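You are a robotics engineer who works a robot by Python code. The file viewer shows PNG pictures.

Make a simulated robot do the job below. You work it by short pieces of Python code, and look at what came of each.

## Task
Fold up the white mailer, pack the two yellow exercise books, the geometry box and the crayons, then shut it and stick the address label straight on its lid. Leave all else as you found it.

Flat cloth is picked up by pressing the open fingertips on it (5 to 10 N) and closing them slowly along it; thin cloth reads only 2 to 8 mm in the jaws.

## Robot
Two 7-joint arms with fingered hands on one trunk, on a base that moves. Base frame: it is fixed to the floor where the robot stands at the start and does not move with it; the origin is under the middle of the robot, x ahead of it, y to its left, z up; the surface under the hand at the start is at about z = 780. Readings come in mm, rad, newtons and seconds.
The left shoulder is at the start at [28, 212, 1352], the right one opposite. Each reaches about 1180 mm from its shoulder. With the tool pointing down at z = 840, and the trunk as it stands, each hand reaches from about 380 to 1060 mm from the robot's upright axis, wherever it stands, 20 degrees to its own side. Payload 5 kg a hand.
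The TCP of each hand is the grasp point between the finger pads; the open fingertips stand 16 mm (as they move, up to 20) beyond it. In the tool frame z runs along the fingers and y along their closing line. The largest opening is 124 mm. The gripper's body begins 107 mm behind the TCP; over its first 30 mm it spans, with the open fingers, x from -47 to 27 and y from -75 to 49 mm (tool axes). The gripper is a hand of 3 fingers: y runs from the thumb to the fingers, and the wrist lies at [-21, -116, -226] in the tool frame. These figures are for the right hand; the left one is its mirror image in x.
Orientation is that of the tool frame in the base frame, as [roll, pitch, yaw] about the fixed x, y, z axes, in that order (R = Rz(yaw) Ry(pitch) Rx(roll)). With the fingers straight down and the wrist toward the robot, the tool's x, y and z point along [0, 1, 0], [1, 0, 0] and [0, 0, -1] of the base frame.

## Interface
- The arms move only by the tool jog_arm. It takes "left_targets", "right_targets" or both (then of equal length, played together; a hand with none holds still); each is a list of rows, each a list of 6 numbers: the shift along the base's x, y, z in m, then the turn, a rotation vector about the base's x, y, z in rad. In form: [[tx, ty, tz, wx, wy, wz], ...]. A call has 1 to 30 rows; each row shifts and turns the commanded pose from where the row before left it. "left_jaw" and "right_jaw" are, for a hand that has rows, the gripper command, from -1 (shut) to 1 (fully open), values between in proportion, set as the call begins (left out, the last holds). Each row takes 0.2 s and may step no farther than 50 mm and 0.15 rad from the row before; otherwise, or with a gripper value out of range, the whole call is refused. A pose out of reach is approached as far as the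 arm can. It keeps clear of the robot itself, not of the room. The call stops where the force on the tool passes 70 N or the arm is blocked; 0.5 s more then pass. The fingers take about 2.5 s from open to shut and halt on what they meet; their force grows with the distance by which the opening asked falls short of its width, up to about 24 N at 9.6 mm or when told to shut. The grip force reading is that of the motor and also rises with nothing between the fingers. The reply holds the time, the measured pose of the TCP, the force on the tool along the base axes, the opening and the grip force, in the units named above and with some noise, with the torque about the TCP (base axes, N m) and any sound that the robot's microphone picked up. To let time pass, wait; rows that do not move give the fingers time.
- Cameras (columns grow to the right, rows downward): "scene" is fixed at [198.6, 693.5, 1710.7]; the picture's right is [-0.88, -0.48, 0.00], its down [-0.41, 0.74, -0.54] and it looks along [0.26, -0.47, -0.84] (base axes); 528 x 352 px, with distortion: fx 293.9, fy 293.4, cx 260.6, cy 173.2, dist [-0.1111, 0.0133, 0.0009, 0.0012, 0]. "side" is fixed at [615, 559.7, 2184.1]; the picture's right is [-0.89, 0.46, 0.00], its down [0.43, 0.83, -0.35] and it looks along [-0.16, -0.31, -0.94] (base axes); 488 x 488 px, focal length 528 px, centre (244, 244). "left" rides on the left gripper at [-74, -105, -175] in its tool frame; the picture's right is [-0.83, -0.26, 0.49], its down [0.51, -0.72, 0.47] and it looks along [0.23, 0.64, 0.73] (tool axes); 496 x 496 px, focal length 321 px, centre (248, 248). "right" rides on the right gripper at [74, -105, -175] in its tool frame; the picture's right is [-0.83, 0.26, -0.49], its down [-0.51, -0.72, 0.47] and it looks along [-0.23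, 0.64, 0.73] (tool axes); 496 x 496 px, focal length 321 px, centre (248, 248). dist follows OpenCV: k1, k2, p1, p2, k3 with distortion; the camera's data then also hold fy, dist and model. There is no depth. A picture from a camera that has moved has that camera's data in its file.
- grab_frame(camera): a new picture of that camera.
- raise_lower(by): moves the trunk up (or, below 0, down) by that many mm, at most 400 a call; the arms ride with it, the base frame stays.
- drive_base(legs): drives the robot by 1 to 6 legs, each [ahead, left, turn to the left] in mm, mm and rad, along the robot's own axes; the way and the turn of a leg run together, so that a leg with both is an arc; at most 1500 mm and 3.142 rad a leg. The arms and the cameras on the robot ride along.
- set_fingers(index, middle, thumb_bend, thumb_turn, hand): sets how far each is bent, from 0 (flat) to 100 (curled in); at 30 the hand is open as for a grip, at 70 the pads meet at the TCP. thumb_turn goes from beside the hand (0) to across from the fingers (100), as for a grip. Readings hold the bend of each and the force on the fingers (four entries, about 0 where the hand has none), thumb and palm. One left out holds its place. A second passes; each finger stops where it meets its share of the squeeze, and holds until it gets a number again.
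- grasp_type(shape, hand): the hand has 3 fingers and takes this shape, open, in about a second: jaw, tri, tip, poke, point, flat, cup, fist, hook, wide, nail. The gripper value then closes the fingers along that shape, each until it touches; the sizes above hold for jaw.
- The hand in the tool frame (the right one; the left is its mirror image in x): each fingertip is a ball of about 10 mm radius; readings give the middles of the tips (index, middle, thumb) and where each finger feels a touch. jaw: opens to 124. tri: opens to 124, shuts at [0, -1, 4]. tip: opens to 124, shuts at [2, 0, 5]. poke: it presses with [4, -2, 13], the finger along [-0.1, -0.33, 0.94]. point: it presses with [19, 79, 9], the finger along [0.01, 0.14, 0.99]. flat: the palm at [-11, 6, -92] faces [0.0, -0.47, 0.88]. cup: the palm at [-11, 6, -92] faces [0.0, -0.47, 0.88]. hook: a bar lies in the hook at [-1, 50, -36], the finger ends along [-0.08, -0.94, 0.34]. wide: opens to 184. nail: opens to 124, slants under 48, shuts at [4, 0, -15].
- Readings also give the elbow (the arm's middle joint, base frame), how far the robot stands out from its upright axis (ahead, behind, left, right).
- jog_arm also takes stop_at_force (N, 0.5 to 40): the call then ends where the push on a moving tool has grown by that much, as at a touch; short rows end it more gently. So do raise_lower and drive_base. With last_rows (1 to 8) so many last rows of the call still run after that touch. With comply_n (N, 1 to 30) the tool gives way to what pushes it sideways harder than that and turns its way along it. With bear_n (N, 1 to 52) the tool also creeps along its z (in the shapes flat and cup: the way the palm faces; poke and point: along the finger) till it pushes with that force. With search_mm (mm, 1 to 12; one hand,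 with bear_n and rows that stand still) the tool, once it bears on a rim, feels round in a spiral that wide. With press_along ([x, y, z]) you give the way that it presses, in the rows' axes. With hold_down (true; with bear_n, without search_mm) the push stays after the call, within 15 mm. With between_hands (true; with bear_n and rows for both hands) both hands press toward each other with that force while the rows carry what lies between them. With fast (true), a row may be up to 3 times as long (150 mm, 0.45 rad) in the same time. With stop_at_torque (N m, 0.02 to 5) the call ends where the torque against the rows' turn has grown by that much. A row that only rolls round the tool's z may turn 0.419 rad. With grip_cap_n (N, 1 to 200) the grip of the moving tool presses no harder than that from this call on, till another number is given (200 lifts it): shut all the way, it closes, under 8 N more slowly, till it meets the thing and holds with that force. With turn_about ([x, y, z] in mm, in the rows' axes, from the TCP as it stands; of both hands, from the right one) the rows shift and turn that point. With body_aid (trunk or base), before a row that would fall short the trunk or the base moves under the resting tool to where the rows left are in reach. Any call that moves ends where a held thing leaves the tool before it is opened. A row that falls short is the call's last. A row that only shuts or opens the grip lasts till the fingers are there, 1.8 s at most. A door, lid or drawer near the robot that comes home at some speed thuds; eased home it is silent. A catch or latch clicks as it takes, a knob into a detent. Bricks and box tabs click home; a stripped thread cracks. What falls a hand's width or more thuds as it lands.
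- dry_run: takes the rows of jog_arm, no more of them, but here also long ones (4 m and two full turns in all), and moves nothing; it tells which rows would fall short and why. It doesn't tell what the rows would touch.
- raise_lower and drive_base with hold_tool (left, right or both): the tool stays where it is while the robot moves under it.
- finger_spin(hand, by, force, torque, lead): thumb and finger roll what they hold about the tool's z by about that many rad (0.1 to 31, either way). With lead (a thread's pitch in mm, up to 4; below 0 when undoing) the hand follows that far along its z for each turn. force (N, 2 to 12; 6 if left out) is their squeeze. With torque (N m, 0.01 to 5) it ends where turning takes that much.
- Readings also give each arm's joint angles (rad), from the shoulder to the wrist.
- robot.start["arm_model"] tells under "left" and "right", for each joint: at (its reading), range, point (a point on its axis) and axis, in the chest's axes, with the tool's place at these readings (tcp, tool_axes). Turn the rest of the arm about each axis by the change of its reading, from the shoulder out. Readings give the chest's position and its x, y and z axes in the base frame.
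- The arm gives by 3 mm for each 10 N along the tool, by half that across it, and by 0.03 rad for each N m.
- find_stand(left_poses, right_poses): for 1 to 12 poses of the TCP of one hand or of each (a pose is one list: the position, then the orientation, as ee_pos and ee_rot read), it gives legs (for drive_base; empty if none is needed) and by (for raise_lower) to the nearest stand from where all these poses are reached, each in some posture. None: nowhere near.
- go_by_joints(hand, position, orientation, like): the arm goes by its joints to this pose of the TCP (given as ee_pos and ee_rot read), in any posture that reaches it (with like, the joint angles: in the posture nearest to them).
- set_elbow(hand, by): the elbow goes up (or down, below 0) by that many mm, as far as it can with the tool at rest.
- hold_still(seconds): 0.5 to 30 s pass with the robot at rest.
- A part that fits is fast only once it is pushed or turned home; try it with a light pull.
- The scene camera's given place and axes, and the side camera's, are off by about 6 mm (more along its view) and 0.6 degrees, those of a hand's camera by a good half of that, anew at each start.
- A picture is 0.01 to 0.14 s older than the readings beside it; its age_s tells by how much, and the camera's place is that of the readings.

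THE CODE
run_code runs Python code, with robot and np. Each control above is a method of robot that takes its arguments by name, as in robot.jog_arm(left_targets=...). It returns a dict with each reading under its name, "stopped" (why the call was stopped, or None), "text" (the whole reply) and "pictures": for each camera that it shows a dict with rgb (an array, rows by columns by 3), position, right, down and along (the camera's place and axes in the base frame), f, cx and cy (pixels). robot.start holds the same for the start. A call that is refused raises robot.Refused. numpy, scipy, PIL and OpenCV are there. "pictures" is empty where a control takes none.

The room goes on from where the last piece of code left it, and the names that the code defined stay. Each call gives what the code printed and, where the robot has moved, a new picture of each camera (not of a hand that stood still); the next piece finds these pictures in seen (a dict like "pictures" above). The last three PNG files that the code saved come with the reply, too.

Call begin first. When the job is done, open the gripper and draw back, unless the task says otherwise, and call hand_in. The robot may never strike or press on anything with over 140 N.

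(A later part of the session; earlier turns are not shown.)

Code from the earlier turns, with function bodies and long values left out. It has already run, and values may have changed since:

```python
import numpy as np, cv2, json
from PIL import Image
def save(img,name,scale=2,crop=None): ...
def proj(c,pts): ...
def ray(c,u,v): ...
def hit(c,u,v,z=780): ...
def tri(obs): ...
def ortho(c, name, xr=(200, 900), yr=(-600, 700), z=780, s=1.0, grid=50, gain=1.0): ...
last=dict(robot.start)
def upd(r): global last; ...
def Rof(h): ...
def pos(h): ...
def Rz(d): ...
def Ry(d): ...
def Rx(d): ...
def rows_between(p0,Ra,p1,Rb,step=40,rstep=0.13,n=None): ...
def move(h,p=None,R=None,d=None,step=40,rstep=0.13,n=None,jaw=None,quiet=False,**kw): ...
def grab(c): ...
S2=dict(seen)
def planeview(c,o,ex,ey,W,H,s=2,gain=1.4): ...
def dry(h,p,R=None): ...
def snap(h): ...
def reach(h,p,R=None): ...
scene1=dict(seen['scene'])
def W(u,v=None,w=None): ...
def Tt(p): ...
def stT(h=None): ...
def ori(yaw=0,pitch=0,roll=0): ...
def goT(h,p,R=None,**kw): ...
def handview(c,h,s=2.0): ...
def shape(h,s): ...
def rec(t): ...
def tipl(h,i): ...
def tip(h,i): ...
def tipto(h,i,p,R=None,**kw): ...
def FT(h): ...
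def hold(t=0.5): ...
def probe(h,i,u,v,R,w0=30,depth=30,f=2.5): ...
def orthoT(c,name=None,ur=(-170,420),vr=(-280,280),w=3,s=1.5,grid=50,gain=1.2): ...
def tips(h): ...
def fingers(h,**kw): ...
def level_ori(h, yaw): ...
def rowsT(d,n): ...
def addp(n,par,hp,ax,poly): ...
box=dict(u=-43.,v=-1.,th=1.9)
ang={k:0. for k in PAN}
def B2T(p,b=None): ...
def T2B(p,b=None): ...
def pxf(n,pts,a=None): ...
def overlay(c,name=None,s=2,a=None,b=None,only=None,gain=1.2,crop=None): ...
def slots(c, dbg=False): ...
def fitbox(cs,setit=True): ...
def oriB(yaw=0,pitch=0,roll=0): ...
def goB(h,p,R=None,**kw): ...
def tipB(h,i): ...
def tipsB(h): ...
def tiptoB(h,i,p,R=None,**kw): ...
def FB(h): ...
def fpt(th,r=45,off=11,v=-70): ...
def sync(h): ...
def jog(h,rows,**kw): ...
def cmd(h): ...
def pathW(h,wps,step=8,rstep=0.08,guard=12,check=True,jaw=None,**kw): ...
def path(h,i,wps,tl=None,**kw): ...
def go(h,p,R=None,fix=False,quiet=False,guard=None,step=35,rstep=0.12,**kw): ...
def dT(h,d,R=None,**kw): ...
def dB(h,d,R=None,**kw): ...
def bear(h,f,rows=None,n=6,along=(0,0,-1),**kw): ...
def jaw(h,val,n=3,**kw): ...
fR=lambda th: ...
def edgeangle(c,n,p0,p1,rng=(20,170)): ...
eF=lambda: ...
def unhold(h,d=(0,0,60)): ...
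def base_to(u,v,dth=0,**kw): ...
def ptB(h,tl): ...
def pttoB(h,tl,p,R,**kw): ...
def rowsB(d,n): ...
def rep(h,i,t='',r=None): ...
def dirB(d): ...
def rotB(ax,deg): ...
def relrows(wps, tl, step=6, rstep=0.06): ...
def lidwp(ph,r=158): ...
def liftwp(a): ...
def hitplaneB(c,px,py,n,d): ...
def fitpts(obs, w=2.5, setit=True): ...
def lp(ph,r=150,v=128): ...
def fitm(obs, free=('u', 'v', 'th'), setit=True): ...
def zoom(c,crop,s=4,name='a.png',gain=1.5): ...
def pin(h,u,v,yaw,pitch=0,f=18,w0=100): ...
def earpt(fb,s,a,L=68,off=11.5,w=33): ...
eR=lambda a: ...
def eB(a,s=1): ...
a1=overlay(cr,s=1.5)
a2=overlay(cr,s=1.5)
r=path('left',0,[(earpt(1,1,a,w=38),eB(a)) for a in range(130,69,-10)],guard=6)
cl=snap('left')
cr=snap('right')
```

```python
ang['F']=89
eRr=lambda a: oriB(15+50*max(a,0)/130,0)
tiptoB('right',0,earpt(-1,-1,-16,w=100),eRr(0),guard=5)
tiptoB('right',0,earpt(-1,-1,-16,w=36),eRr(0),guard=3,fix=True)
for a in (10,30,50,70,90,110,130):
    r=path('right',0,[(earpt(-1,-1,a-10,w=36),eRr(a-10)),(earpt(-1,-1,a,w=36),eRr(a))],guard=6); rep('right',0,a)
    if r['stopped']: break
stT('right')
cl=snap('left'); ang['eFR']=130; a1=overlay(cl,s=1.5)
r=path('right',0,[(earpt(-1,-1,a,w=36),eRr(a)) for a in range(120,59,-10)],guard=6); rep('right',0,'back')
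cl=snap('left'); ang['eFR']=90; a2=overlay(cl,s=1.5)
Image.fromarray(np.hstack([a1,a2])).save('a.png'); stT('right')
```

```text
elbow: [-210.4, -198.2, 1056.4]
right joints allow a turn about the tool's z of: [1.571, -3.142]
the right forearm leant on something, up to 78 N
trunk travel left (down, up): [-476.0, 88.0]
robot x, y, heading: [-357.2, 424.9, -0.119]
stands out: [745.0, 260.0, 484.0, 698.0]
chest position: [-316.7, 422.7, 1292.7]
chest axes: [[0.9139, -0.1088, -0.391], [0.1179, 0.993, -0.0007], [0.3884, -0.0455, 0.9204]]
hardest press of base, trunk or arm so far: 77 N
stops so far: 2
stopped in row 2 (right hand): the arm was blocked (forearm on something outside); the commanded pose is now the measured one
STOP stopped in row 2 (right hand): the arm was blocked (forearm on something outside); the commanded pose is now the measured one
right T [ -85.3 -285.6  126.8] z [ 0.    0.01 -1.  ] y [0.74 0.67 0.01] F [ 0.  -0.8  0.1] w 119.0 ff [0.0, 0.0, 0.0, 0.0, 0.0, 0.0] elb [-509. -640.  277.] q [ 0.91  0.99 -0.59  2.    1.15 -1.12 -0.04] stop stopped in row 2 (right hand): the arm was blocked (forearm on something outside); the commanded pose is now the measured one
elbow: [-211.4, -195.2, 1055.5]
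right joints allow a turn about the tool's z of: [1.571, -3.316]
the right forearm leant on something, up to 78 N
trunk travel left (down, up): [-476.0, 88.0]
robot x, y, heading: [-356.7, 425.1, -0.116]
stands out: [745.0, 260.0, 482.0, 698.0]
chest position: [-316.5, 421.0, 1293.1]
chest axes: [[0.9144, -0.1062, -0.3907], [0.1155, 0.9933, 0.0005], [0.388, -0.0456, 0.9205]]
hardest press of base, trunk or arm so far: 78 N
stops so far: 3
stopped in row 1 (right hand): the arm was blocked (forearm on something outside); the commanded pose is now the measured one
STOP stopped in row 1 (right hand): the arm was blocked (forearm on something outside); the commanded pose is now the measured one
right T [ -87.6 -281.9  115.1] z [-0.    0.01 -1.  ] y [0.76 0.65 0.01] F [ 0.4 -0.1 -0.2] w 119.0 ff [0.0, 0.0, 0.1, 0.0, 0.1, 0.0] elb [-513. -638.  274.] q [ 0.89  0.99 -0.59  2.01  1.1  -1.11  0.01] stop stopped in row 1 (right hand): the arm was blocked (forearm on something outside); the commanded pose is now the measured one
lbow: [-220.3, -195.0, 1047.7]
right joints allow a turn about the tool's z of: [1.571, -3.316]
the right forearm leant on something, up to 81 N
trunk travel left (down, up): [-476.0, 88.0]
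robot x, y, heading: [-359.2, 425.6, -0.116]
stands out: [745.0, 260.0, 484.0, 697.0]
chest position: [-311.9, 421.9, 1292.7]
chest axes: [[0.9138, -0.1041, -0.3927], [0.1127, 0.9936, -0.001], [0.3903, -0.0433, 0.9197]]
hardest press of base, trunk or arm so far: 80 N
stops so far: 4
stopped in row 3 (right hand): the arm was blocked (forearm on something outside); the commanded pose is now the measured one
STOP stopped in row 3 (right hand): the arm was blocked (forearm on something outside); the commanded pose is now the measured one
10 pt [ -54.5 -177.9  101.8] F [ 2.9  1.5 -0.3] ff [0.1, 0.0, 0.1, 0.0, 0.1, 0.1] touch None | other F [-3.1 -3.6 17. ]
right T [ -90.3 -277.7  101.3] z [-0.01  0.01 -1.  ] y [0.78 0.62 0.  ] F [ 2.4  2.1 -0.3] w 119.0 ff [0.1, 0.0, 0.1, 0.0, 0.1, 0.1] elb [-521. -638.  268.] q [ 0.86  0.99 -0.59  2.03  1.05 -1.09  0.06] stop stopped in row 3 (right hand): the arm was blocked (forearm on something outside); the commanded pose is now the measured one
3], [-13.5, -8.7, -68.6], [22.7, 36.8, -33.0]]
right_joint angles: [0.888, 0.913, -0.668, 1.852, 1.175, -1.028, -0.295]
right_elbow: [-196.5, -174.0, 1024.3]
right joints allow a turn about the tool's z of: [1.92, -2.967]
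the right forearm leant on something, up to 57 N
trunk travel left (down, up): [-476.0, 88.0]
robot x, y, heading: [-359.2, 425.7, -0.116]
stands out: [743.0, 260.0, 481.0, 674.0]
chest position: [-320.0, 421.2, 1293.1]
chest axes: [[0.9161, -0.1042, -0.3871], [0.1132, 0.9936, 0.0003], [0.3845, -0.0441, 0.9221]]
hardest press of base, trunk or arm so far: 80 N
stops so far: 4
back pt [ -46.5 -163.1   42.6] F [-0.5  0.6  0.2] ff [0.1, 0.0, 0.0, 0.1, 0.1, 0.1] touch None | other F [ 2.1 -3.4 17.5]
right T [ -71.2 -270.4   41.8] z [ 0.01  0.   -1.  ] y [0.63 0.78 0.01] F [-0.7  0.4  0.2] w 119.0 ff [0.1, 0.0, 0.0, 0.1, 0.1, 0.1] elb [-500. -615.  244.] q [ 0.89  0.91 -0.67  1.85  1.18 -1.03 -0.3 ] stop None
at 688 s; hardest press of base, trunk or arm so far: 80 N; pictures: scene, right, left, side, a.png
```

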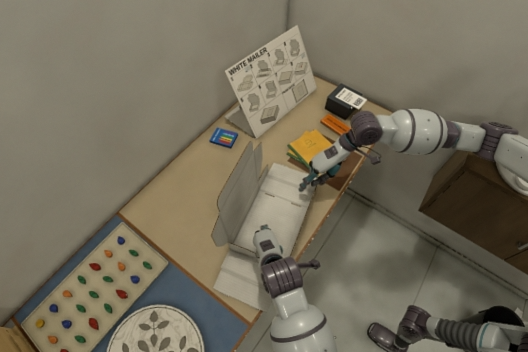

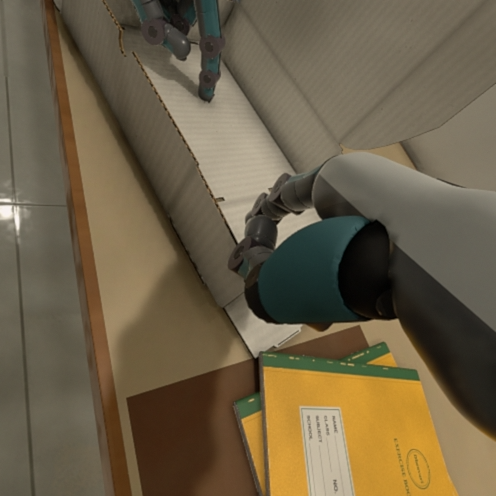

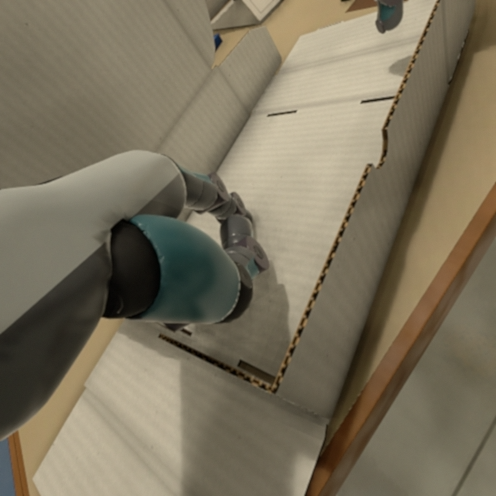

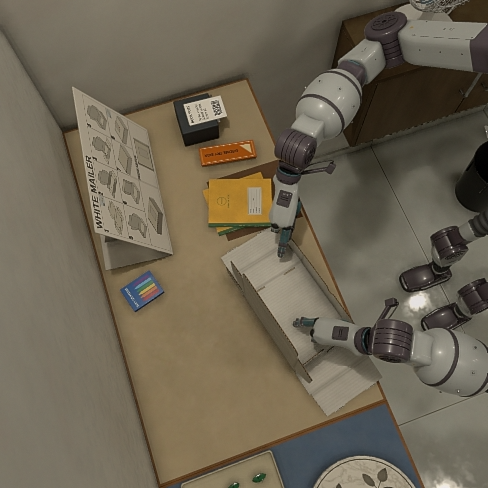

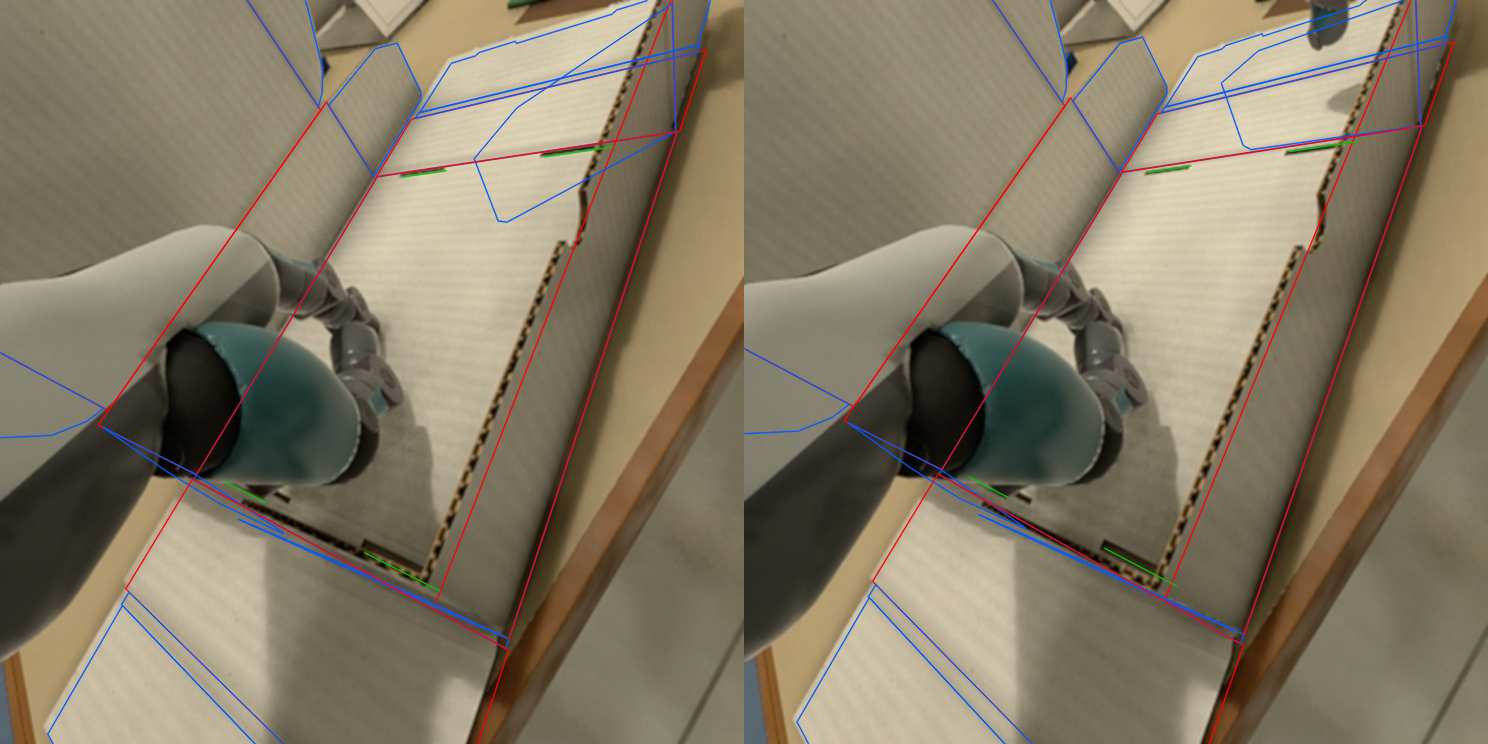

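```python
_jog0=jog
def jog(h,rows,**kw):
    r=_jog0(h,rows,**kw)
    if 'leant' in r['text'] or (r['stopped'] and 'blocked' in r['stopped']): raise RuntimeError('ARM CONTACT: '+str(r['stopped']))
    return r
sd=grab('side'); sc=grab('scene')
a=zoom(sd,(240,0,488,200),3,None,1.6); b=zoom(S2['side'],(240,0,488,200),3,None,1.6)
Image.fromarray(np.hstack([a,b])).save('a.png')
a=zoom(sc,(340,60,528,330),3,None,1.6); b=zoom(scene1,(340,60,528,330),3,None,1.6)
Image.fromarray(np.hstack([a,b])).save('b.png')
```

```text
at 688 s; hardest press of base, trunk or arm so far: 80 N; pictures: a.png, b.png
```

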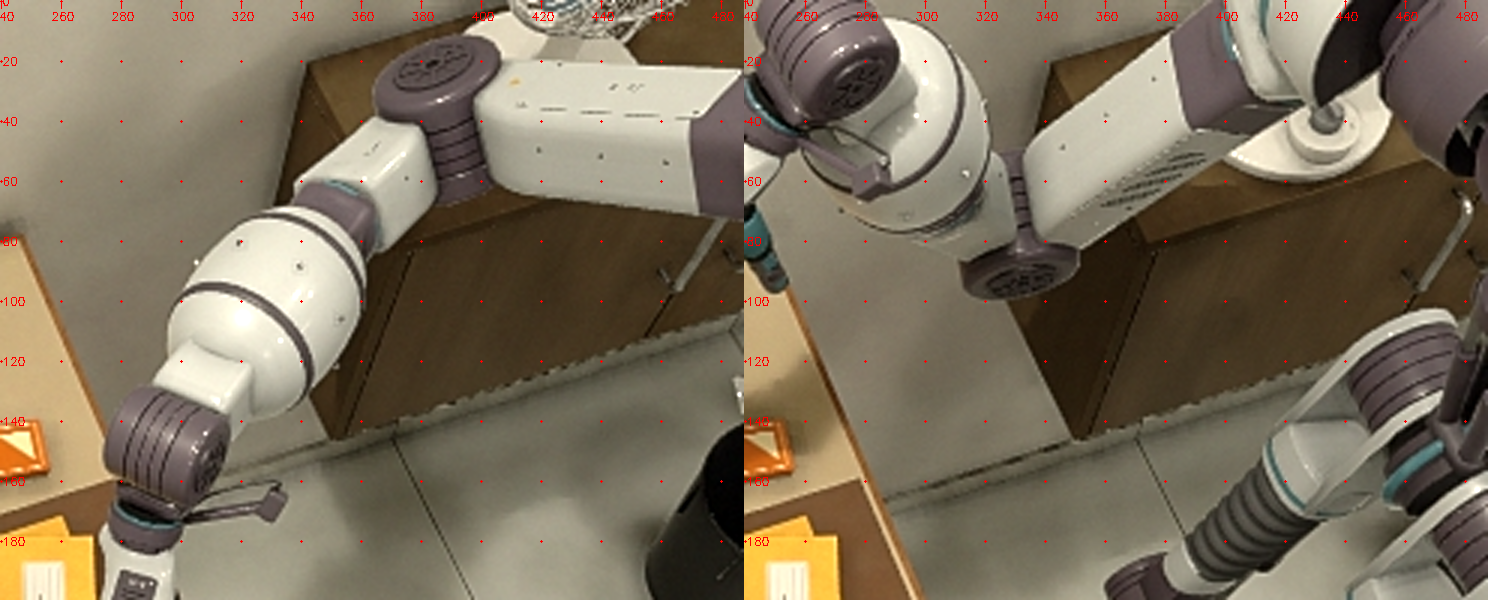

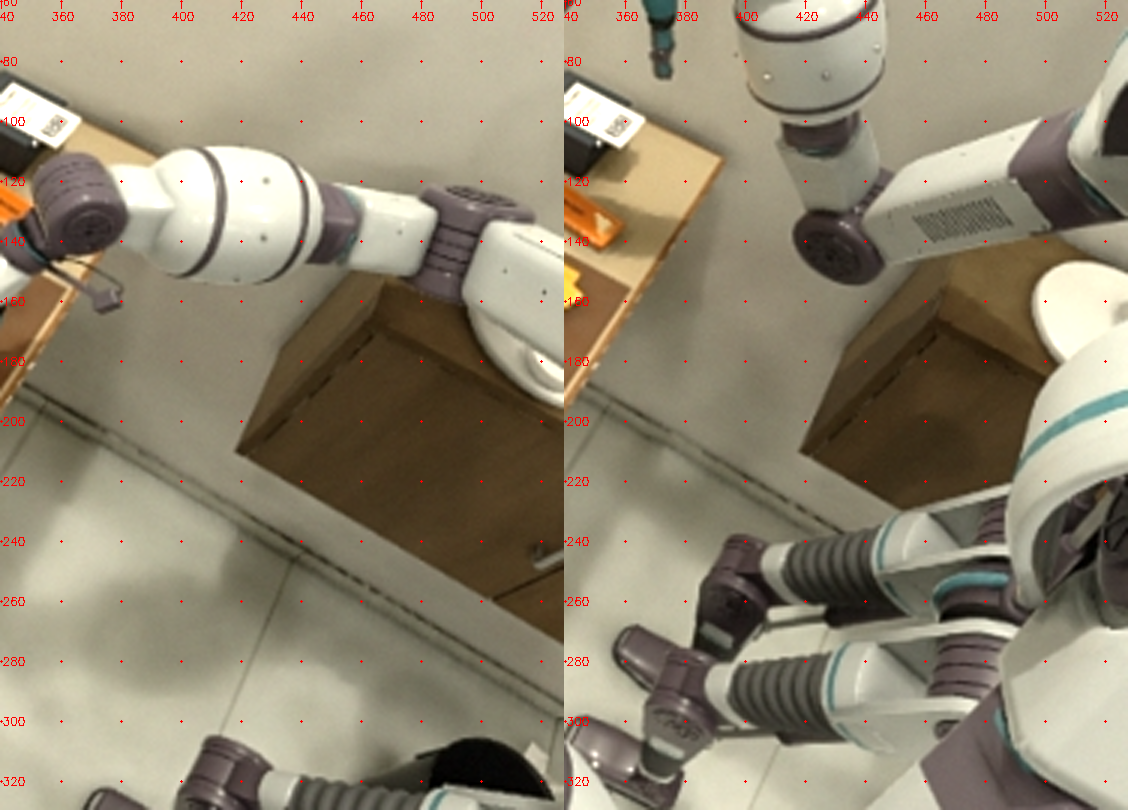

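```python
for nm,(a,b) in {'top wall corner':((342,20),(478,126)),'top front corner':((373,80),(466,156)),'bottom front corner':((350,146),(419,210)),'bottom wall corner':((326,95),(432,178))}.items():
    p,e=tri([(sd,*a),(sc,*b)]); print(nm,Tt(p).round(0),np.round(e,1))
p,e=tri([(S2['side'],432,45),(sc,523,184)]); print('fan knob',Tt(p).round(0),e)
print(Tt(last['right_elbow']))
```

```text
top wall corner [-482. -825.  111.] [7.2 7.2]
top front corner [-449. -550.  181.] [0.1 0.1]
bottom front corner [-478. -582. -249.] [5.8 5.8]
bottom wall corner [-483. -819. -271.] [14.2 14.2]
fan knob [-693. -640.  119.] [8.212045825936254, 8.212045825936482]
[-500.46608097 -614.5729833   244.3       ]
at 688 s; hardest press of base, trunk or arm so far: 80 N; pictures: none, as the robot has not moved
```

```python
sync('right'); dB('right',[0,25,95],quiet=True,guard=5)
unhold('left',(0,0,120)); dB('left',[-90,40,0],quiet=True)
base_to(-740,100)
stT()
sd=grab('side')
a=zoom(sd,(320,0,488,110),4,None,1.6)
Image.fromarray(a).save('a.png')
```

```text
base [-739.6  100.1    0. ] 0.5 None [716.0, 260.0, 525.0, 676.0]
left T [-170.2  214.1  114.1] z [-0. -0. -1.] y [ 0.86 -0.52 -0.  ] F [-0.3 -0.   0. ] w 118.9 ff [0.0, 0.0, 0.0, 0.1, 0.0, 0.1] elb [-543.  541.  106.] q [ 0.67  0.52 -0.41  2.26  0.59 -1.56  0.2 ] stop None
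right T [ -75.8 -104.4  132.9] z [ 0.01  0.   -1.  ] y [0.63 0.78 0.01] F [0.3 0.4 0.1] w 119.0 ff [0.1, 0.1, 0.0, 0.0, 0.0, 0.0] elb [-480. -472.  265.] q [ 0.99  0.92 -0.64  1.96  1.19 -1.17 -0.17] stop None
at 701 s; hardest press of base, trunk or arm so far: 80 N; pictures: scene, right, left, side, a.png
```

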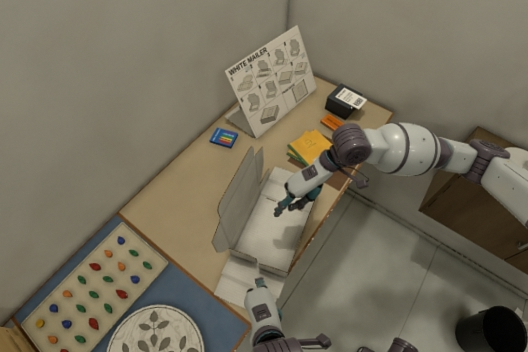

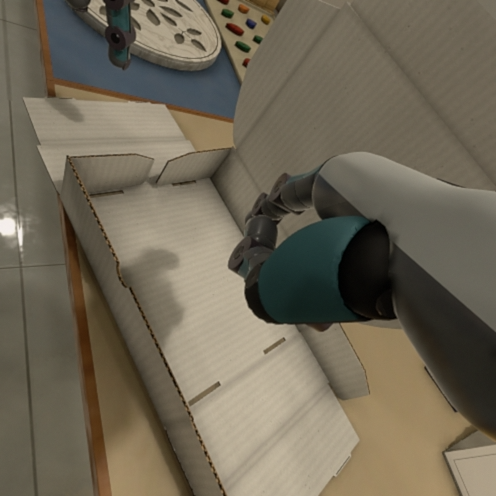

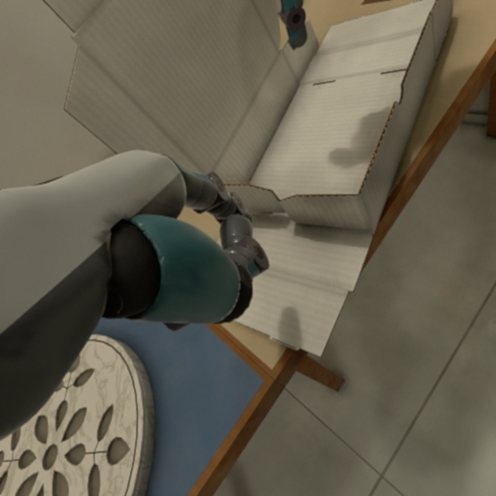

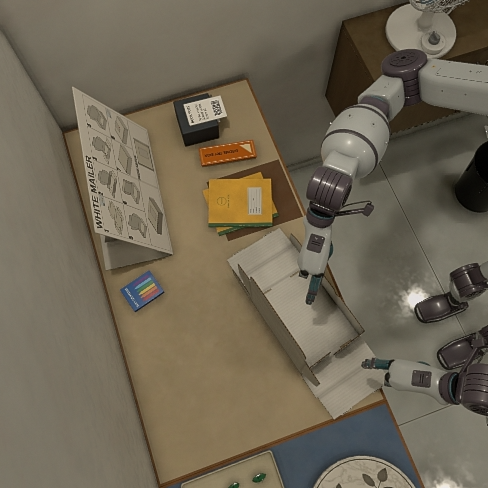

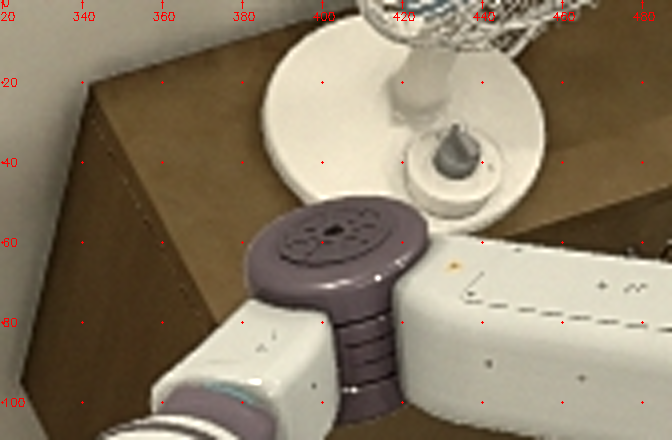

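```python
cl=snap('left');cr=snap('right')
box.update(u=-45,v=-15,th=14)
fitpts([(cr,191,404,(-68,-115.5)),(cr,220,385,(-32,-115.5)),(cr,265,351,(32,-115.5)),(cr,285,339,(68,-115.5))])
fitbox([cl],False);fitbox([cr],False);fitbox([cl,cr])
ang['F']=91; ang['eFR']=0
Image.fromarray(np.hstack([overlay(cl,s=1.5),overlay(cr,s=1.5)])).save('a.png')
```

```text
fit [-40.05 -16.22  13.59] res [-0.7 -0.4  1.2  1.1 -1.1 -1.5  0.7  0.8]
fit [-39.47 -16.53  12.79] n 2 res [-0.8 -0.2  0.8  0.2]
fit [-39.68 -13.5   12.76] n 4 res [ 0.8 -1.5 -0.2 -1.5 -0.4  1.8 -0.2  1.2]
fit [-39.57 -14.5   12.72] n 6 res [-1.1  1.9  0.6  2.1  1.  -2.5 -0.  -2.6 -0.3  0.9 -0.2  0.2]
at 701 s; hardest press of base, trunk or arm so far: 80 N; pictures: a.png
```

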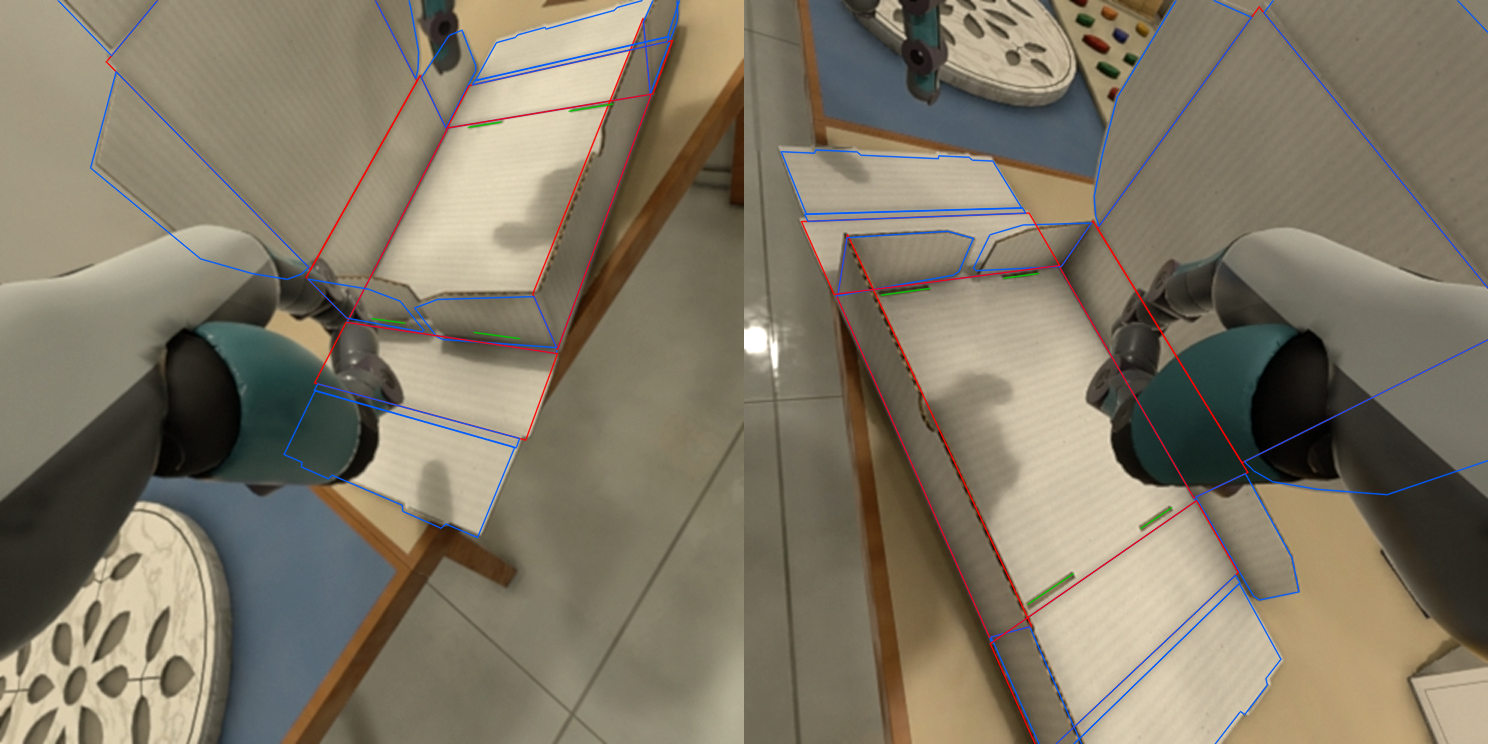

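```python
def elbcheck():
    e=Tt(last['right_elbow'])
    if (e[0]<-370 and e[1]<-520) or e[1]<-690: raise RuntimeError('right elbow near cabinet/wall %s'%e.round(0))
    for h in('left','right'):
        e=Tt(last[h+'_elbow'])
        if e[0]>-250 and e[2]<100: raise RuntimeError(h+' elbow near table %s'%e.round(0))
def pathW(h,wps,step=8,rstep=0.08,guard=12,check=True,jaw=None,chunk=None,**kw):
    p0,Ra=cmd(h); rows=[]
    for p1,R in wps:
        if R is None: R=Ra
        rows+=rows_between(p0,Ra,p1,R,step,rstep); p0,Ra=p1,R
    if check:
        for k in [0]:
            t=robot.dry_run(**{h+'_targets':rows[:30]})['text']
            if 'every row is in reach' not in t: print(t); raise RuntimeError('reach')
    # short calls, so that the elbow is checked on the way
    chunks=[];cur=[];acc=0
    for q in rows:
        cur.append(q); acc+=np.linalg.norm(q[:3])*1000+250*np.linalg.norm(q[3:])
        if len(cur)==30 or acc>(chunk or (70 if h=='right' else 200)): chunks.append(cur);cur=[];acc=0
    if cur: chunks.append(cur)
    for k,ch in enumerate(chunks):
        if check and k>0:
            t=robot.dry_run(**{h+'_targets':ch})['text']
            if 'every row is in reach' not in t: print(t); raise RuntimeError('reach')
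        a=dict(kw)
        if guard: a['stop_at_force']=guard
        if jaw is not None: a[h+'_jaw']=jaw
        r=jog(h,ch,**a)
        if r['stopped']: print('STOP',r['stopped']); break
        elbcheck()
    return r
r=upd(robot.set_elbow(hand='right',by=-110)); hold(0.5); sync('right'); stT('right')
pin('left',15,10,-45,f=14)
eRr=lambda a: oriB(5+50*max(a,0)/130,0)
r=tiptoB('right',0,earpt(-1,-1,-16,w=100),eRr(0),guard=5); assert not r['stopped']
cl=snap('left');cr=snap('right'); fitbox([cl,cr])
r=tiptoB('right',0,earpt(-1,-1,-16,w=36),eRr(0),guard=3,fix=True); assert not r['stopped']
```

```text
right T [ -75.8 -104.4  132.9] z [ 0.01  0.   -1.  ] y [0.63 0.78 0.01] F [0.1 0.3 0.6] w 119.0 ff [0.1, 0.1, 0.1, 0.1, 0.0, 0.1] elb [-494. -384.  160.] q [ 0.8   0.64 -0.27  1.96  1.03 -1.47 -0.32] stop None
pin [17.8  7.8  9.1] [-1.8  4.6 12.4] [-484.  418.   82.]
right T [-187.8 -258.9  100.3] z [ 0.01 -0.   -1.  ] y [0.95 0.31 0.01] F [ 0.7  0.2 -1.1] w 119.0 ff [0.1, 0.0, 0.0, 0.1, 0.0, 0.1] elb [-684. -438.  159.] q [ 0.27  0.75  0.16  2.22  0.82 -1.36  0.05] stop None
fit [-22.09  -7.5    4.24] n 2 res [-0.3  1.3  0.3 -1.3]
right T [-205.9 -227.3   35.4] z [ 0. -0. -1.] y [0.99 0.16 0.  ] F [-0.3 -0.8 -0.4] w 119.0 ff [0.0, 0.0, 0.1, 0.0, 0.1, 0.1] elb [-716. -395.  120.] q [ 0.2   0.63  0.08  2.24  0.57 -1.32  0.19] stop None
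at 734 s; hardest press of base, trunk or arm so far: 80 N; pictures: scene, right, left, side
```

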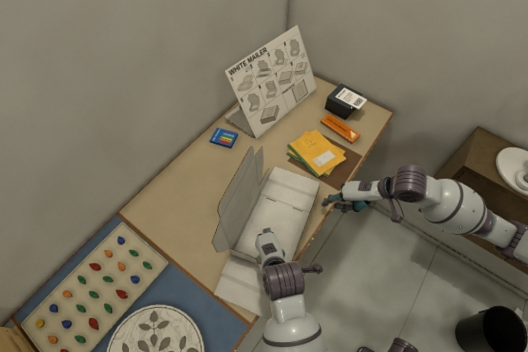

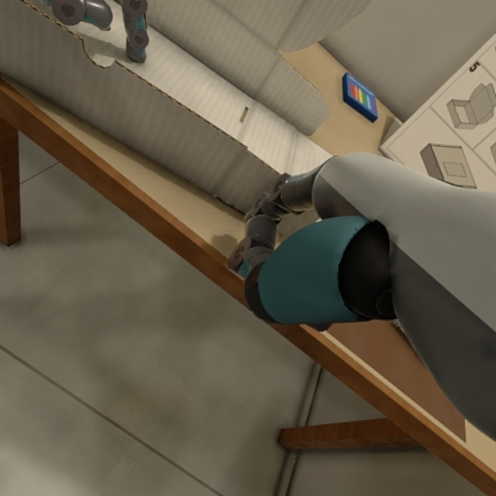

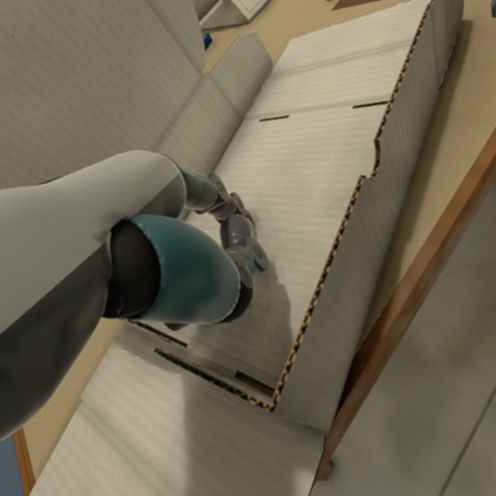

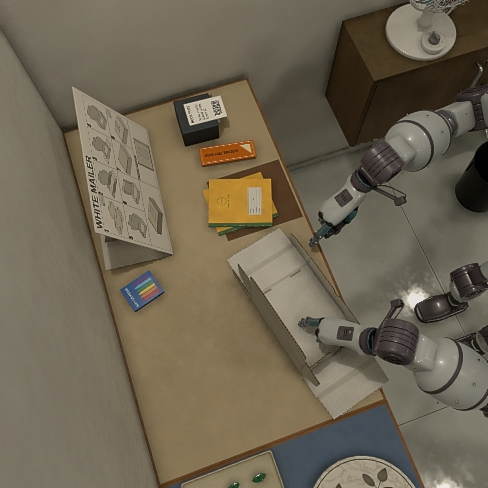

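```python
def elbcheck():
    e=Tt(last['right_elbow'])
    if (e[0]<-370 and (e[1]<-520 or (e[1]<-455 and e[2]<260))) or e[1]<-690: raise RuntimeError('right elbow near cabinet/wall %s'%e.round(0))
    for h in('left','right'):
        e=Tt(last[h+'_elbow'])
        if e[0]>-250 and e[2]<100: raise RuntimeError(h+' elbow near table %s'%e.round(0))
box.update(u=-39.6,v=-14.5,th=12.7)
cl=snap('left');cr=snap('right')
fitpts([(cl,260,121,(68,-115.5)),(cl,288,117,(32,-115.5)),(cl,353,107,(-32,-115.5)),(cl,236,374,(-32,115.5)),(cl,186,345,(32,115.5))],setit=False)
Image.fromarray(np.hstack([overlay(cl,s=1.5),overlay(cr,s=1.5)])).save('a.png'); print(tipsB('right'))
```

```text
fit [-42.98 -19.07  14.43] res [ 0.   1.  -1.  -0.3  0.2 -1.  -6.2 -3.1  7.   3.5]
[[-131.3 -157.    35.9]
 [-218.7 -183.9  104. ]
 [-171.  -150.6   68.5]]
at 734 s; hardest press of base, trunk or arm so far: 80 N; pictures: a.png
```

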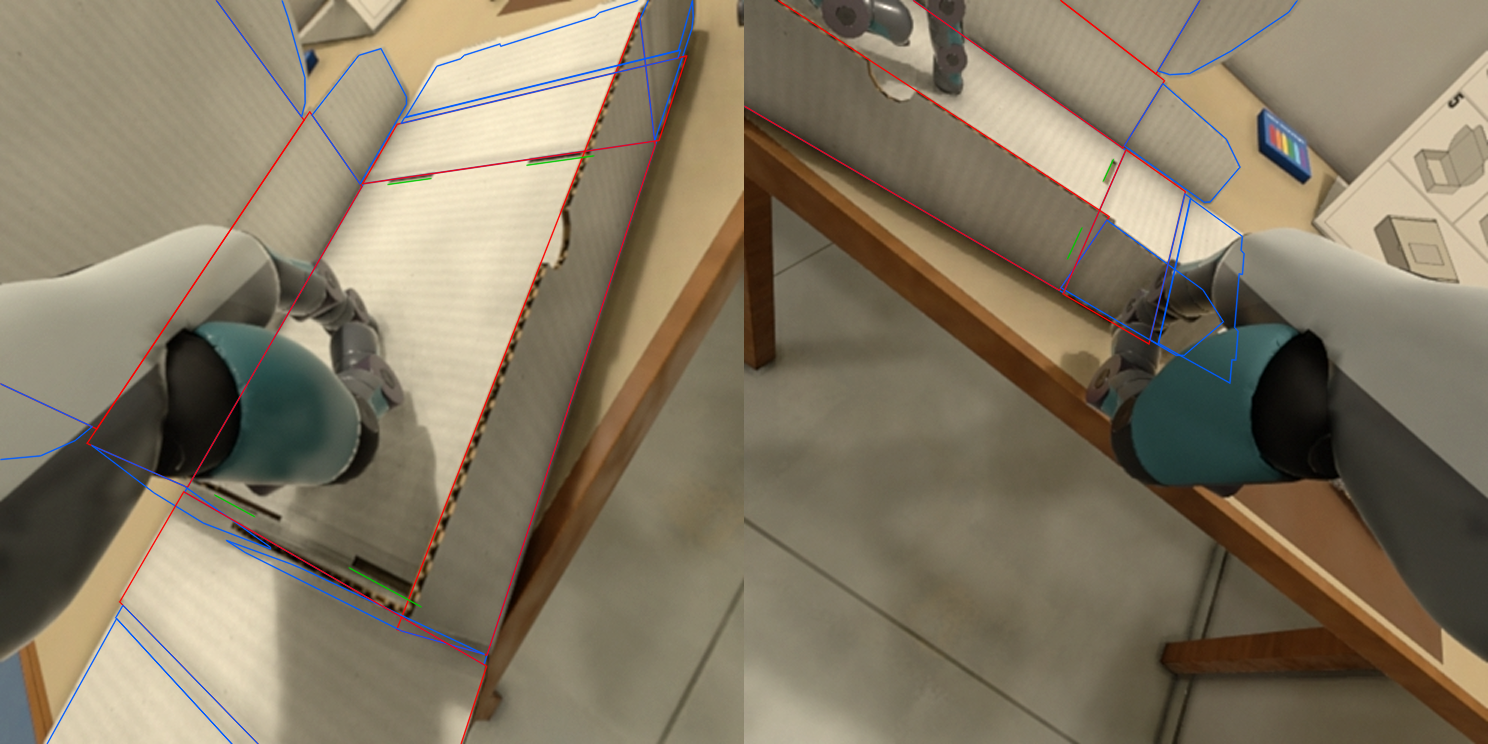

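```python
box.update(v=-15.5)
r=path('right',0,[(earpt(-1,-1,-12,w=36),eRr(0))],guard=4); assert not r['stopped']
for a in (10,30,50,70,90,110,130):
    r=path('right',0,[(earpt(-1,-1,a-10,w=36),eRr(a-10)),(earpt(-1,-1,a,w=36),eRr(a))],guard=6); rep('right',0,a)
    assert not r['stopped']
stT('right')
cl=snap('left'); ang['eFR']=130; a1=overlay(cl,s=1.5)
r=path('right',0,[(earpt(-1,-1,a,w=36),eRr(a)) for a in range(120,59,-10)],guard=6); rep('right',0,'back')
cl=snap('left'); ang['eFR']=90; a2=overlay(cl,s=1.5)
Image.fromarray(np.hstack([a1,a2])).save('a.png'); stT('right')
```

```text
10 pt [ -95.  -187.8   36.2] F [ 0.1  0.7 -0.1] ff [0.4, 0.0, 0.1, 0.0, 0.0, 0.0] touch [[13.9, 87.6, -2.8], None, None] | other F [-0.3  2.2 12.9]
30 pt [ -70.4 -182.4   36.6] F [-0.6 -0.6  0.1] ff [0.9, 0.1, 0.1, 0.0, 0.1, 0.0] touch [[23.0, 86.3, 4.6], None, None] | other F [-0.9  1.7 13. ]
50 pt [ -51.1 -171.6   35.8] F [-1.   0.2  0.9] ff [0.7, 0.0, 0.0, 0.0, 0.0, 0.1] touch [[24.8, 86.6, -3.6], None, None] | other F [ 0.5  1.6 13.6]
70 pt [ -36.4 -152.9   35.1] F [ 0.4 -0.   0.7] ff [0.6, 0.0, 0.1, 0.0, 0.0, 0.0] touch [[25.9, 85.6, -3.2], None, None] | other F [ 0.6  1.4 13.6]
90 pt [ -27.3 -130.6   34.6] F [-0.4 -1.6  0.3] ff [0.6, 0.0, 0.0, 0.0, 0.1, 0.0] touch [[25.5, 85.7, -3.7], None, None] | other F [ 0.1  2.2 13.6]
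110 pt [ -28.1 -106.3   39.5] F [ 0.9 -0.4  0.4] ff [0.5, 0.1, 0.0, 0.0, 0.0, 0.0] touch [[29.2, 79.1, -20.0], None, None] | other F [-0.3  0.9 14.1]
130 pt [-35.  -83.   37.1] F [-0.1 -0.5 -0.1] ff [0.7, 0.1, 0.2, 0.0, 0.0, 0.0] touch [[28.1, 76.9, -19.1], None, None] | other F [ 0.6  0.9 13.5]
right T [ -68.3 -184.    36.1] z [ 0.  0. -1.] y [0.38 0.92 0.  ] F [-0.  -0.5 -0.1] w 0.0 ff [0.7, 0.1, 0.2, 0.0, 0.0, 0.0] elb [-509. -413.  172.] q [ 0.76  0.71 -0.28  1.7   1.27 -1.39 -0.84] stop None
back pt [ -44.  -162.5   36.8] F [ 0.8  0.3 -0.4] ff [0.0, 0.1, 0.0, 0.0, 0.1, 0.0] touch None | other F [ 0.7  2.  14.1]
right T [ -93.2 -249.    36.7] z [ 0.   -0.01 -1.  ] y [ 0.76  0.65 -0.  ] F [ 0.7  0.5 -0.4] w 0.0 ff [0.0, 0.1, 0.0, 0.0, 0.1, 0.0] elb [-588. -439.  171.] q [ 0.55  0.77 -0.11  1.85  1.07 -1.25 -0.43] stop None
at 751 s; hardest press of base, trunk or arm so far: 80 N; pictures: scene, right, side, a.png
```

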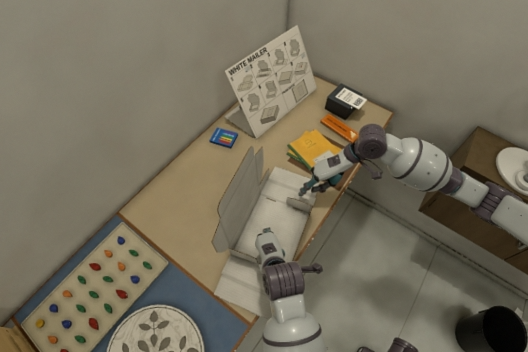

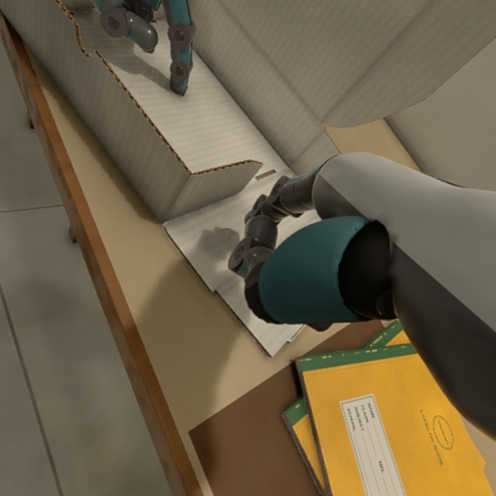

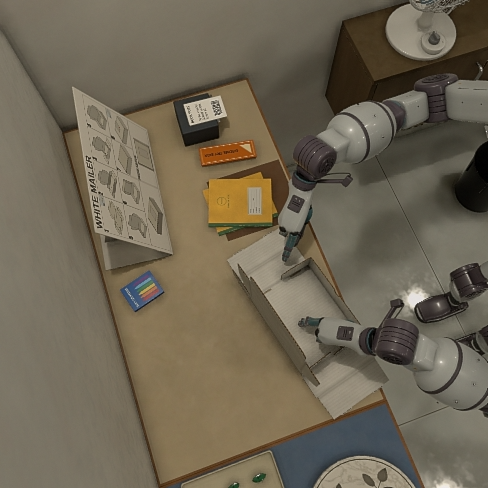

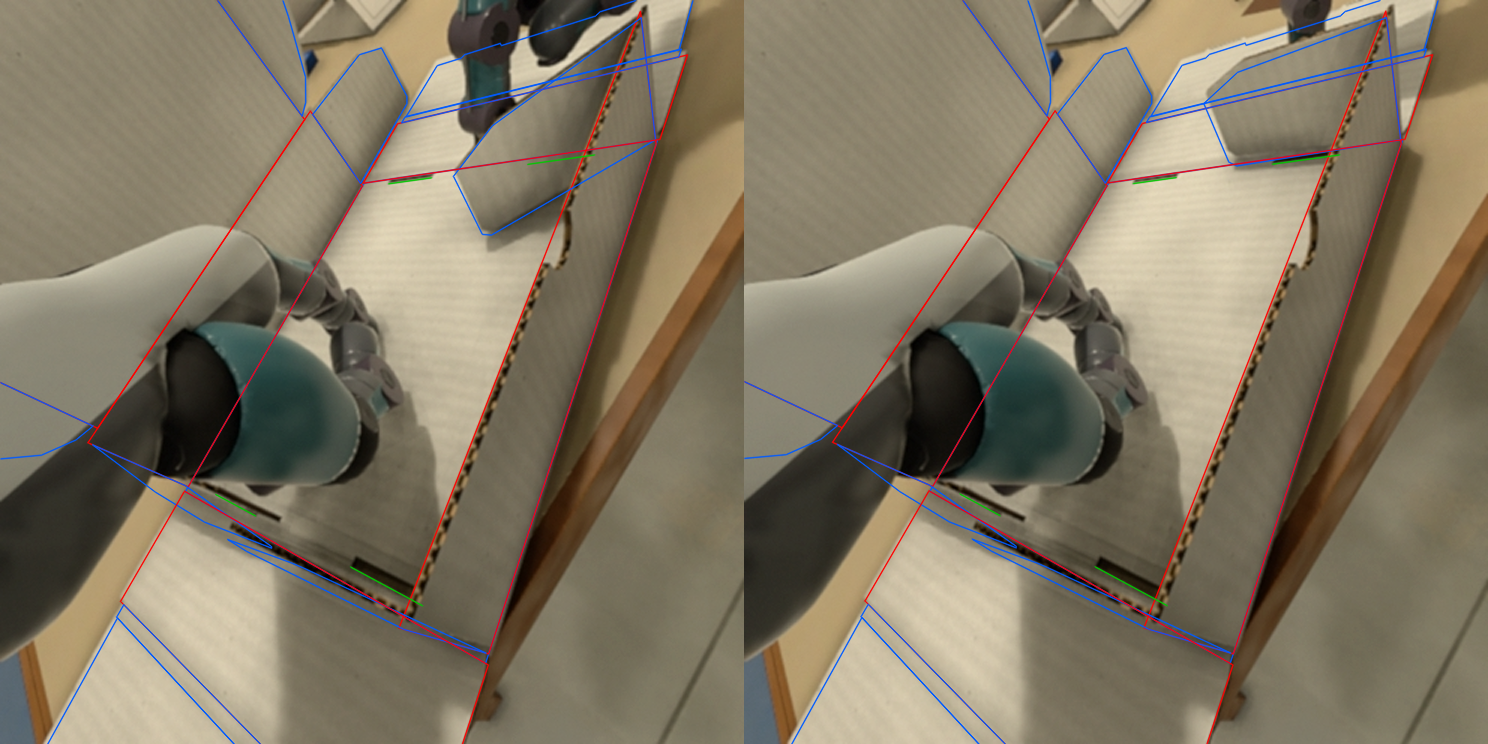

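```python
ang['eFR']=89
def eBr(a): return oriB(np.interp(a,[0,60,130],[68,55,48]),3)
r=path('right',0,[([-41,-170,110],None),([0,-225,110],oriB(55,3)),([124,-225,110],eBr(0)),([124,-225,45],eBr(0)),(earpt(1,-1,-14,w=38),eBr(0))],guard=3,step=20); hold(0.5); rep('right',0,'start'); stT('right')
assert not r['stopped']
for a in (10,30,50,70,90,110,134):
    r=path('right',0,[(earpt(1,-1,a-12,w=38),eBr(a-12)),(earpt(1,-1,a,w=38),eBr(a))],guard=6); rep('right',0,a)
    assert not r['stopped']
cl=snap('left'); ang['eBR']=134; a1=overlay(cl,s=1.5)
r=path('right',0,[(earpt(1,-1,a,w=38),eBr(a)) for a in range(120,69,-10)],guard=6); rep('right',0,'back')
dB('right',[-20,-20,110],quiet=True)
cl=snap('left'); ang['eBR']=90; a2=overlay(cl,s=1.5)
Image.fromarray(np.hstack([a1,a2])).save('a.png')
```

```text
Traceback (most recent call last):
  File "code70", line 4, in <module>
    r=path('right',0,[([-41,-170,110],None),([0,-225,110],oriB(55,3)),([124,-225,110],eBr(0)),([124,-225,45],eBr(0)),(earpt(1,-1,-14,w=38),eBr(0))],guard=3,step=20); hold(0.5); rep('right',0,'start'); stT('right')
  File "code27", line 44, in path
    return pathW(h,out,**kw)
  File "code67", line 32, in pathW
    elbcheck()
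    ~~~~~~~~^^
  File "code68", line 4, in elbcheck
    if (e[0]<-370 and (e[1]<-520 or (e[1]<-455 and e[2]<260))) or e[1]<-690: raise RuntimeError('right elbow near cabinet/wall %s'%e.round(0))
                                                                             ^^^^^^^^^^^^^^^^^^^^^^^^^^^^^^^^^^^^^^^^^^^^^^^^^^^^^^^^^^^^^^^^^
RuntimeError: right elbow near cabinet/wall [-569. -455.  195.]
at 754 s; hardest press of base, trunk or arm so far: 80 N; pictures: scene, right, left, side
```

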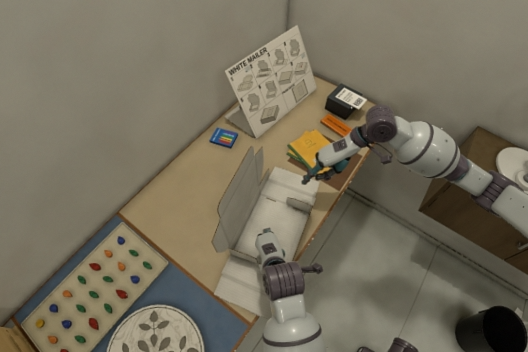

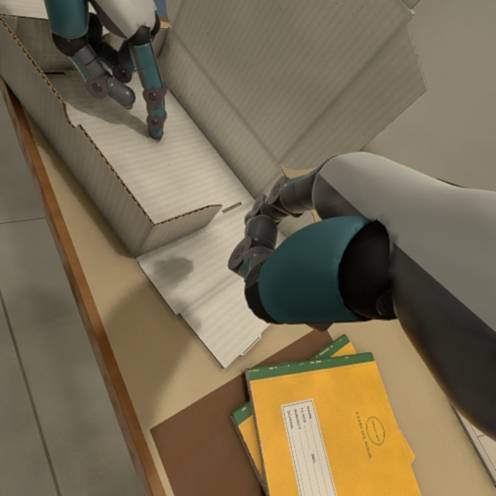

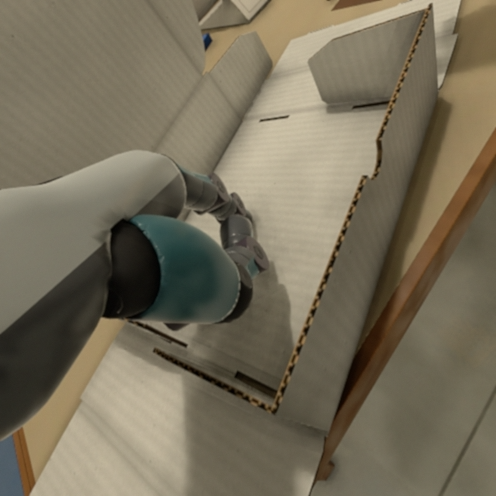

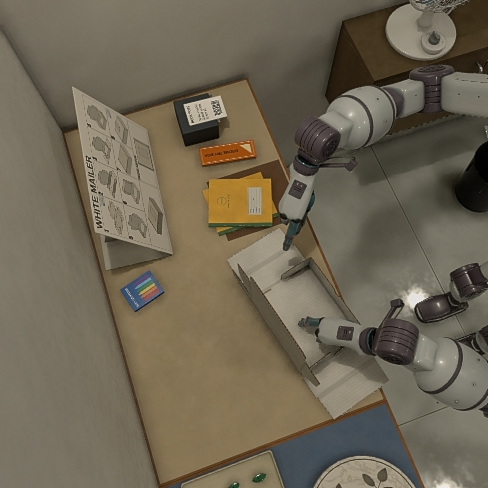

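```python
r=upd(robot.set_elbow(hand='right',by=-70)); hold(0.5); sync('right'); stT('right')
r=path('right',0,[([30,-190,110],oriB(50,3)),([60,-222,110],oriB(58,3)),([124,-222,110],eBr(0)),([124,-222,45],eBr(0)),(earpt(1,-1,-14,w=38),eBr(0))],guard=3,step=20); hold(0.5); rep('right',0,'start'); stT('right')
assert not r['stopped']
for a in (10,30,50,70,90,110,134):
    r=path('right',0,[(earpt(1,-1,a-12,w=38),eBr(a-12)),(earpt(1,-1,a,w=38),eBr(a))],guard=6); rep('right',0,a)
    assert not r['stopped']
cl=snap('left'); ang['eBR']=134; a1=overlay(cl,s=1.5)
r=path('right',0,[(earpt(1,-1,a,w=38),eBr(a)) for a in range(120,69,-10)],guard=6); rep('right',0,'back')
dB('right',[-10,-10,100])
cl=snap('left'); ang['eBR']=90; a2=overlay(cl,s=1.5)
Image.fromarray(np.hstack([a1,a2])).save('a.png')
```

```text
right T [ -90.1 -255.2  109.7] z [ 0.   -0.01 -1.  ] y [ 0.76  0.65 -0.  ] F [ 0.3 -0.1  0.2] w 0.0 ff [0.0, 0.0, 0.0, 0.0, 0.1, 0.0] elb [-552. -370.  121.] q [ 0.62  0.57  0.12  1.91  0.97 -1.58 -0.5 ] stop None
start pt [ 119.9 -185.1   38.6] F [ 0.2 -0.  -0.2] ff [0.0, 0.0, 0.0, 0.0, 0.0, 0.0] touch None | other F [-0.3  0.5 14.8]
right T [ 124.  -249.5   34.2] z [ 0.01  0.05 -1.  ] y [0.17 0.98 0.05] F [ 0.2  0.  -0.2] w 0.0 ff [0.0, 0.0, 0.0, 0.0, 0.0, 0.0] elb [-308. -293.  263.] q [ 1.3   0.43 -0.23  0.73  1.14 -1.61 -1.53] stop None
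10 pt [  92.1 -188.9   39.4] F [-0.3  0.2  0.1] ff [0.4, 0.0, 0.0, 0.1, 0.0, 0.1] touch [[28.2, 74.5, -17.1], None, None] | other F [-0.4  0.6 14. ]
30 pt [  69.4 -185.4   38.7] F [ 0.7 -0.2  0.6] ff [0.6, 0.1, 0.0, 0.1, 0.0, 0.0] touch [[27.0, 76.7, -2.4], None, None] | other F [-0.9  0.8 15.3]
50 pt [  47.7 -171.5   38.4] F [-0.4 -0.4  0.1] ff [0.6, 0.1, 0.0, 0.0, 0.1, 0.1] touch [[27.5, 81.4, -1.1], None, None] | other F [-0.8  0.5 14.7]
70 pt [  31.1 -154.4   38.1] F [ 1.  -1.6 -0.6] ff [0.5, 0.0, 0.0, 0.0, 0.0, 0.0] touch [[25.4, 85.0, -2.8], None, None] | other F [ 0.5  0.2 14.1]
90 pt [  26.6 -130.3   39.1] F [-0.3 -0.2 -1.2] ff [0.5, 0.0, 0.0, 0.0, 0.0, 0.0] touch [[25.9, 86.2, -2.8], None, None] | other F [-1.3  1.7 15.1]
110 pt [  23.3 -107.9   37.6] F [ 0.5 -0.   0.5] ff [0.4, 0.1, 0.0, 0.1, 0.0, 0.0] touch [[24.8, 86.5, -3.1], None, None] | other F [ 0.6  1.4 14. ]
134 pt [ 35.  -81.9  38.6] F [ 0.3 -1.2 -0.7] ff [0.7, 0.1, 0.1, 0.0, 0.0, 0.1] touch [[13.6, 86.1, -2.7], None, None] | other F [ 0.2  0.2 13.7]
back pt [  33.8 -153.4   38.1] F [ 0.5 -0.4 -0.2] ff [0.1, 0.1, 0.0, 0.0, 0.0, 0.0] touch None | other F [-0.3  0.1 14.2]
right T [   3.8 -247.4  133.7] z [ 0.02  0.05 -1.  ] y [0.4  0.92 0.05] F [-0.1  0.4  0.1] w 119.1 ff [0.0, 0.0, 0.0, 0.0, 0.0, 0.1] elb [-436. -364.  183.] q [ 0.95  0.58 -0.06  1.5   1.21 -1.67 -0.95] stop None
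at 790 s; hardest press of base, trunk or arm so far: 80 N; pictures: scene, right, side, a.png
```

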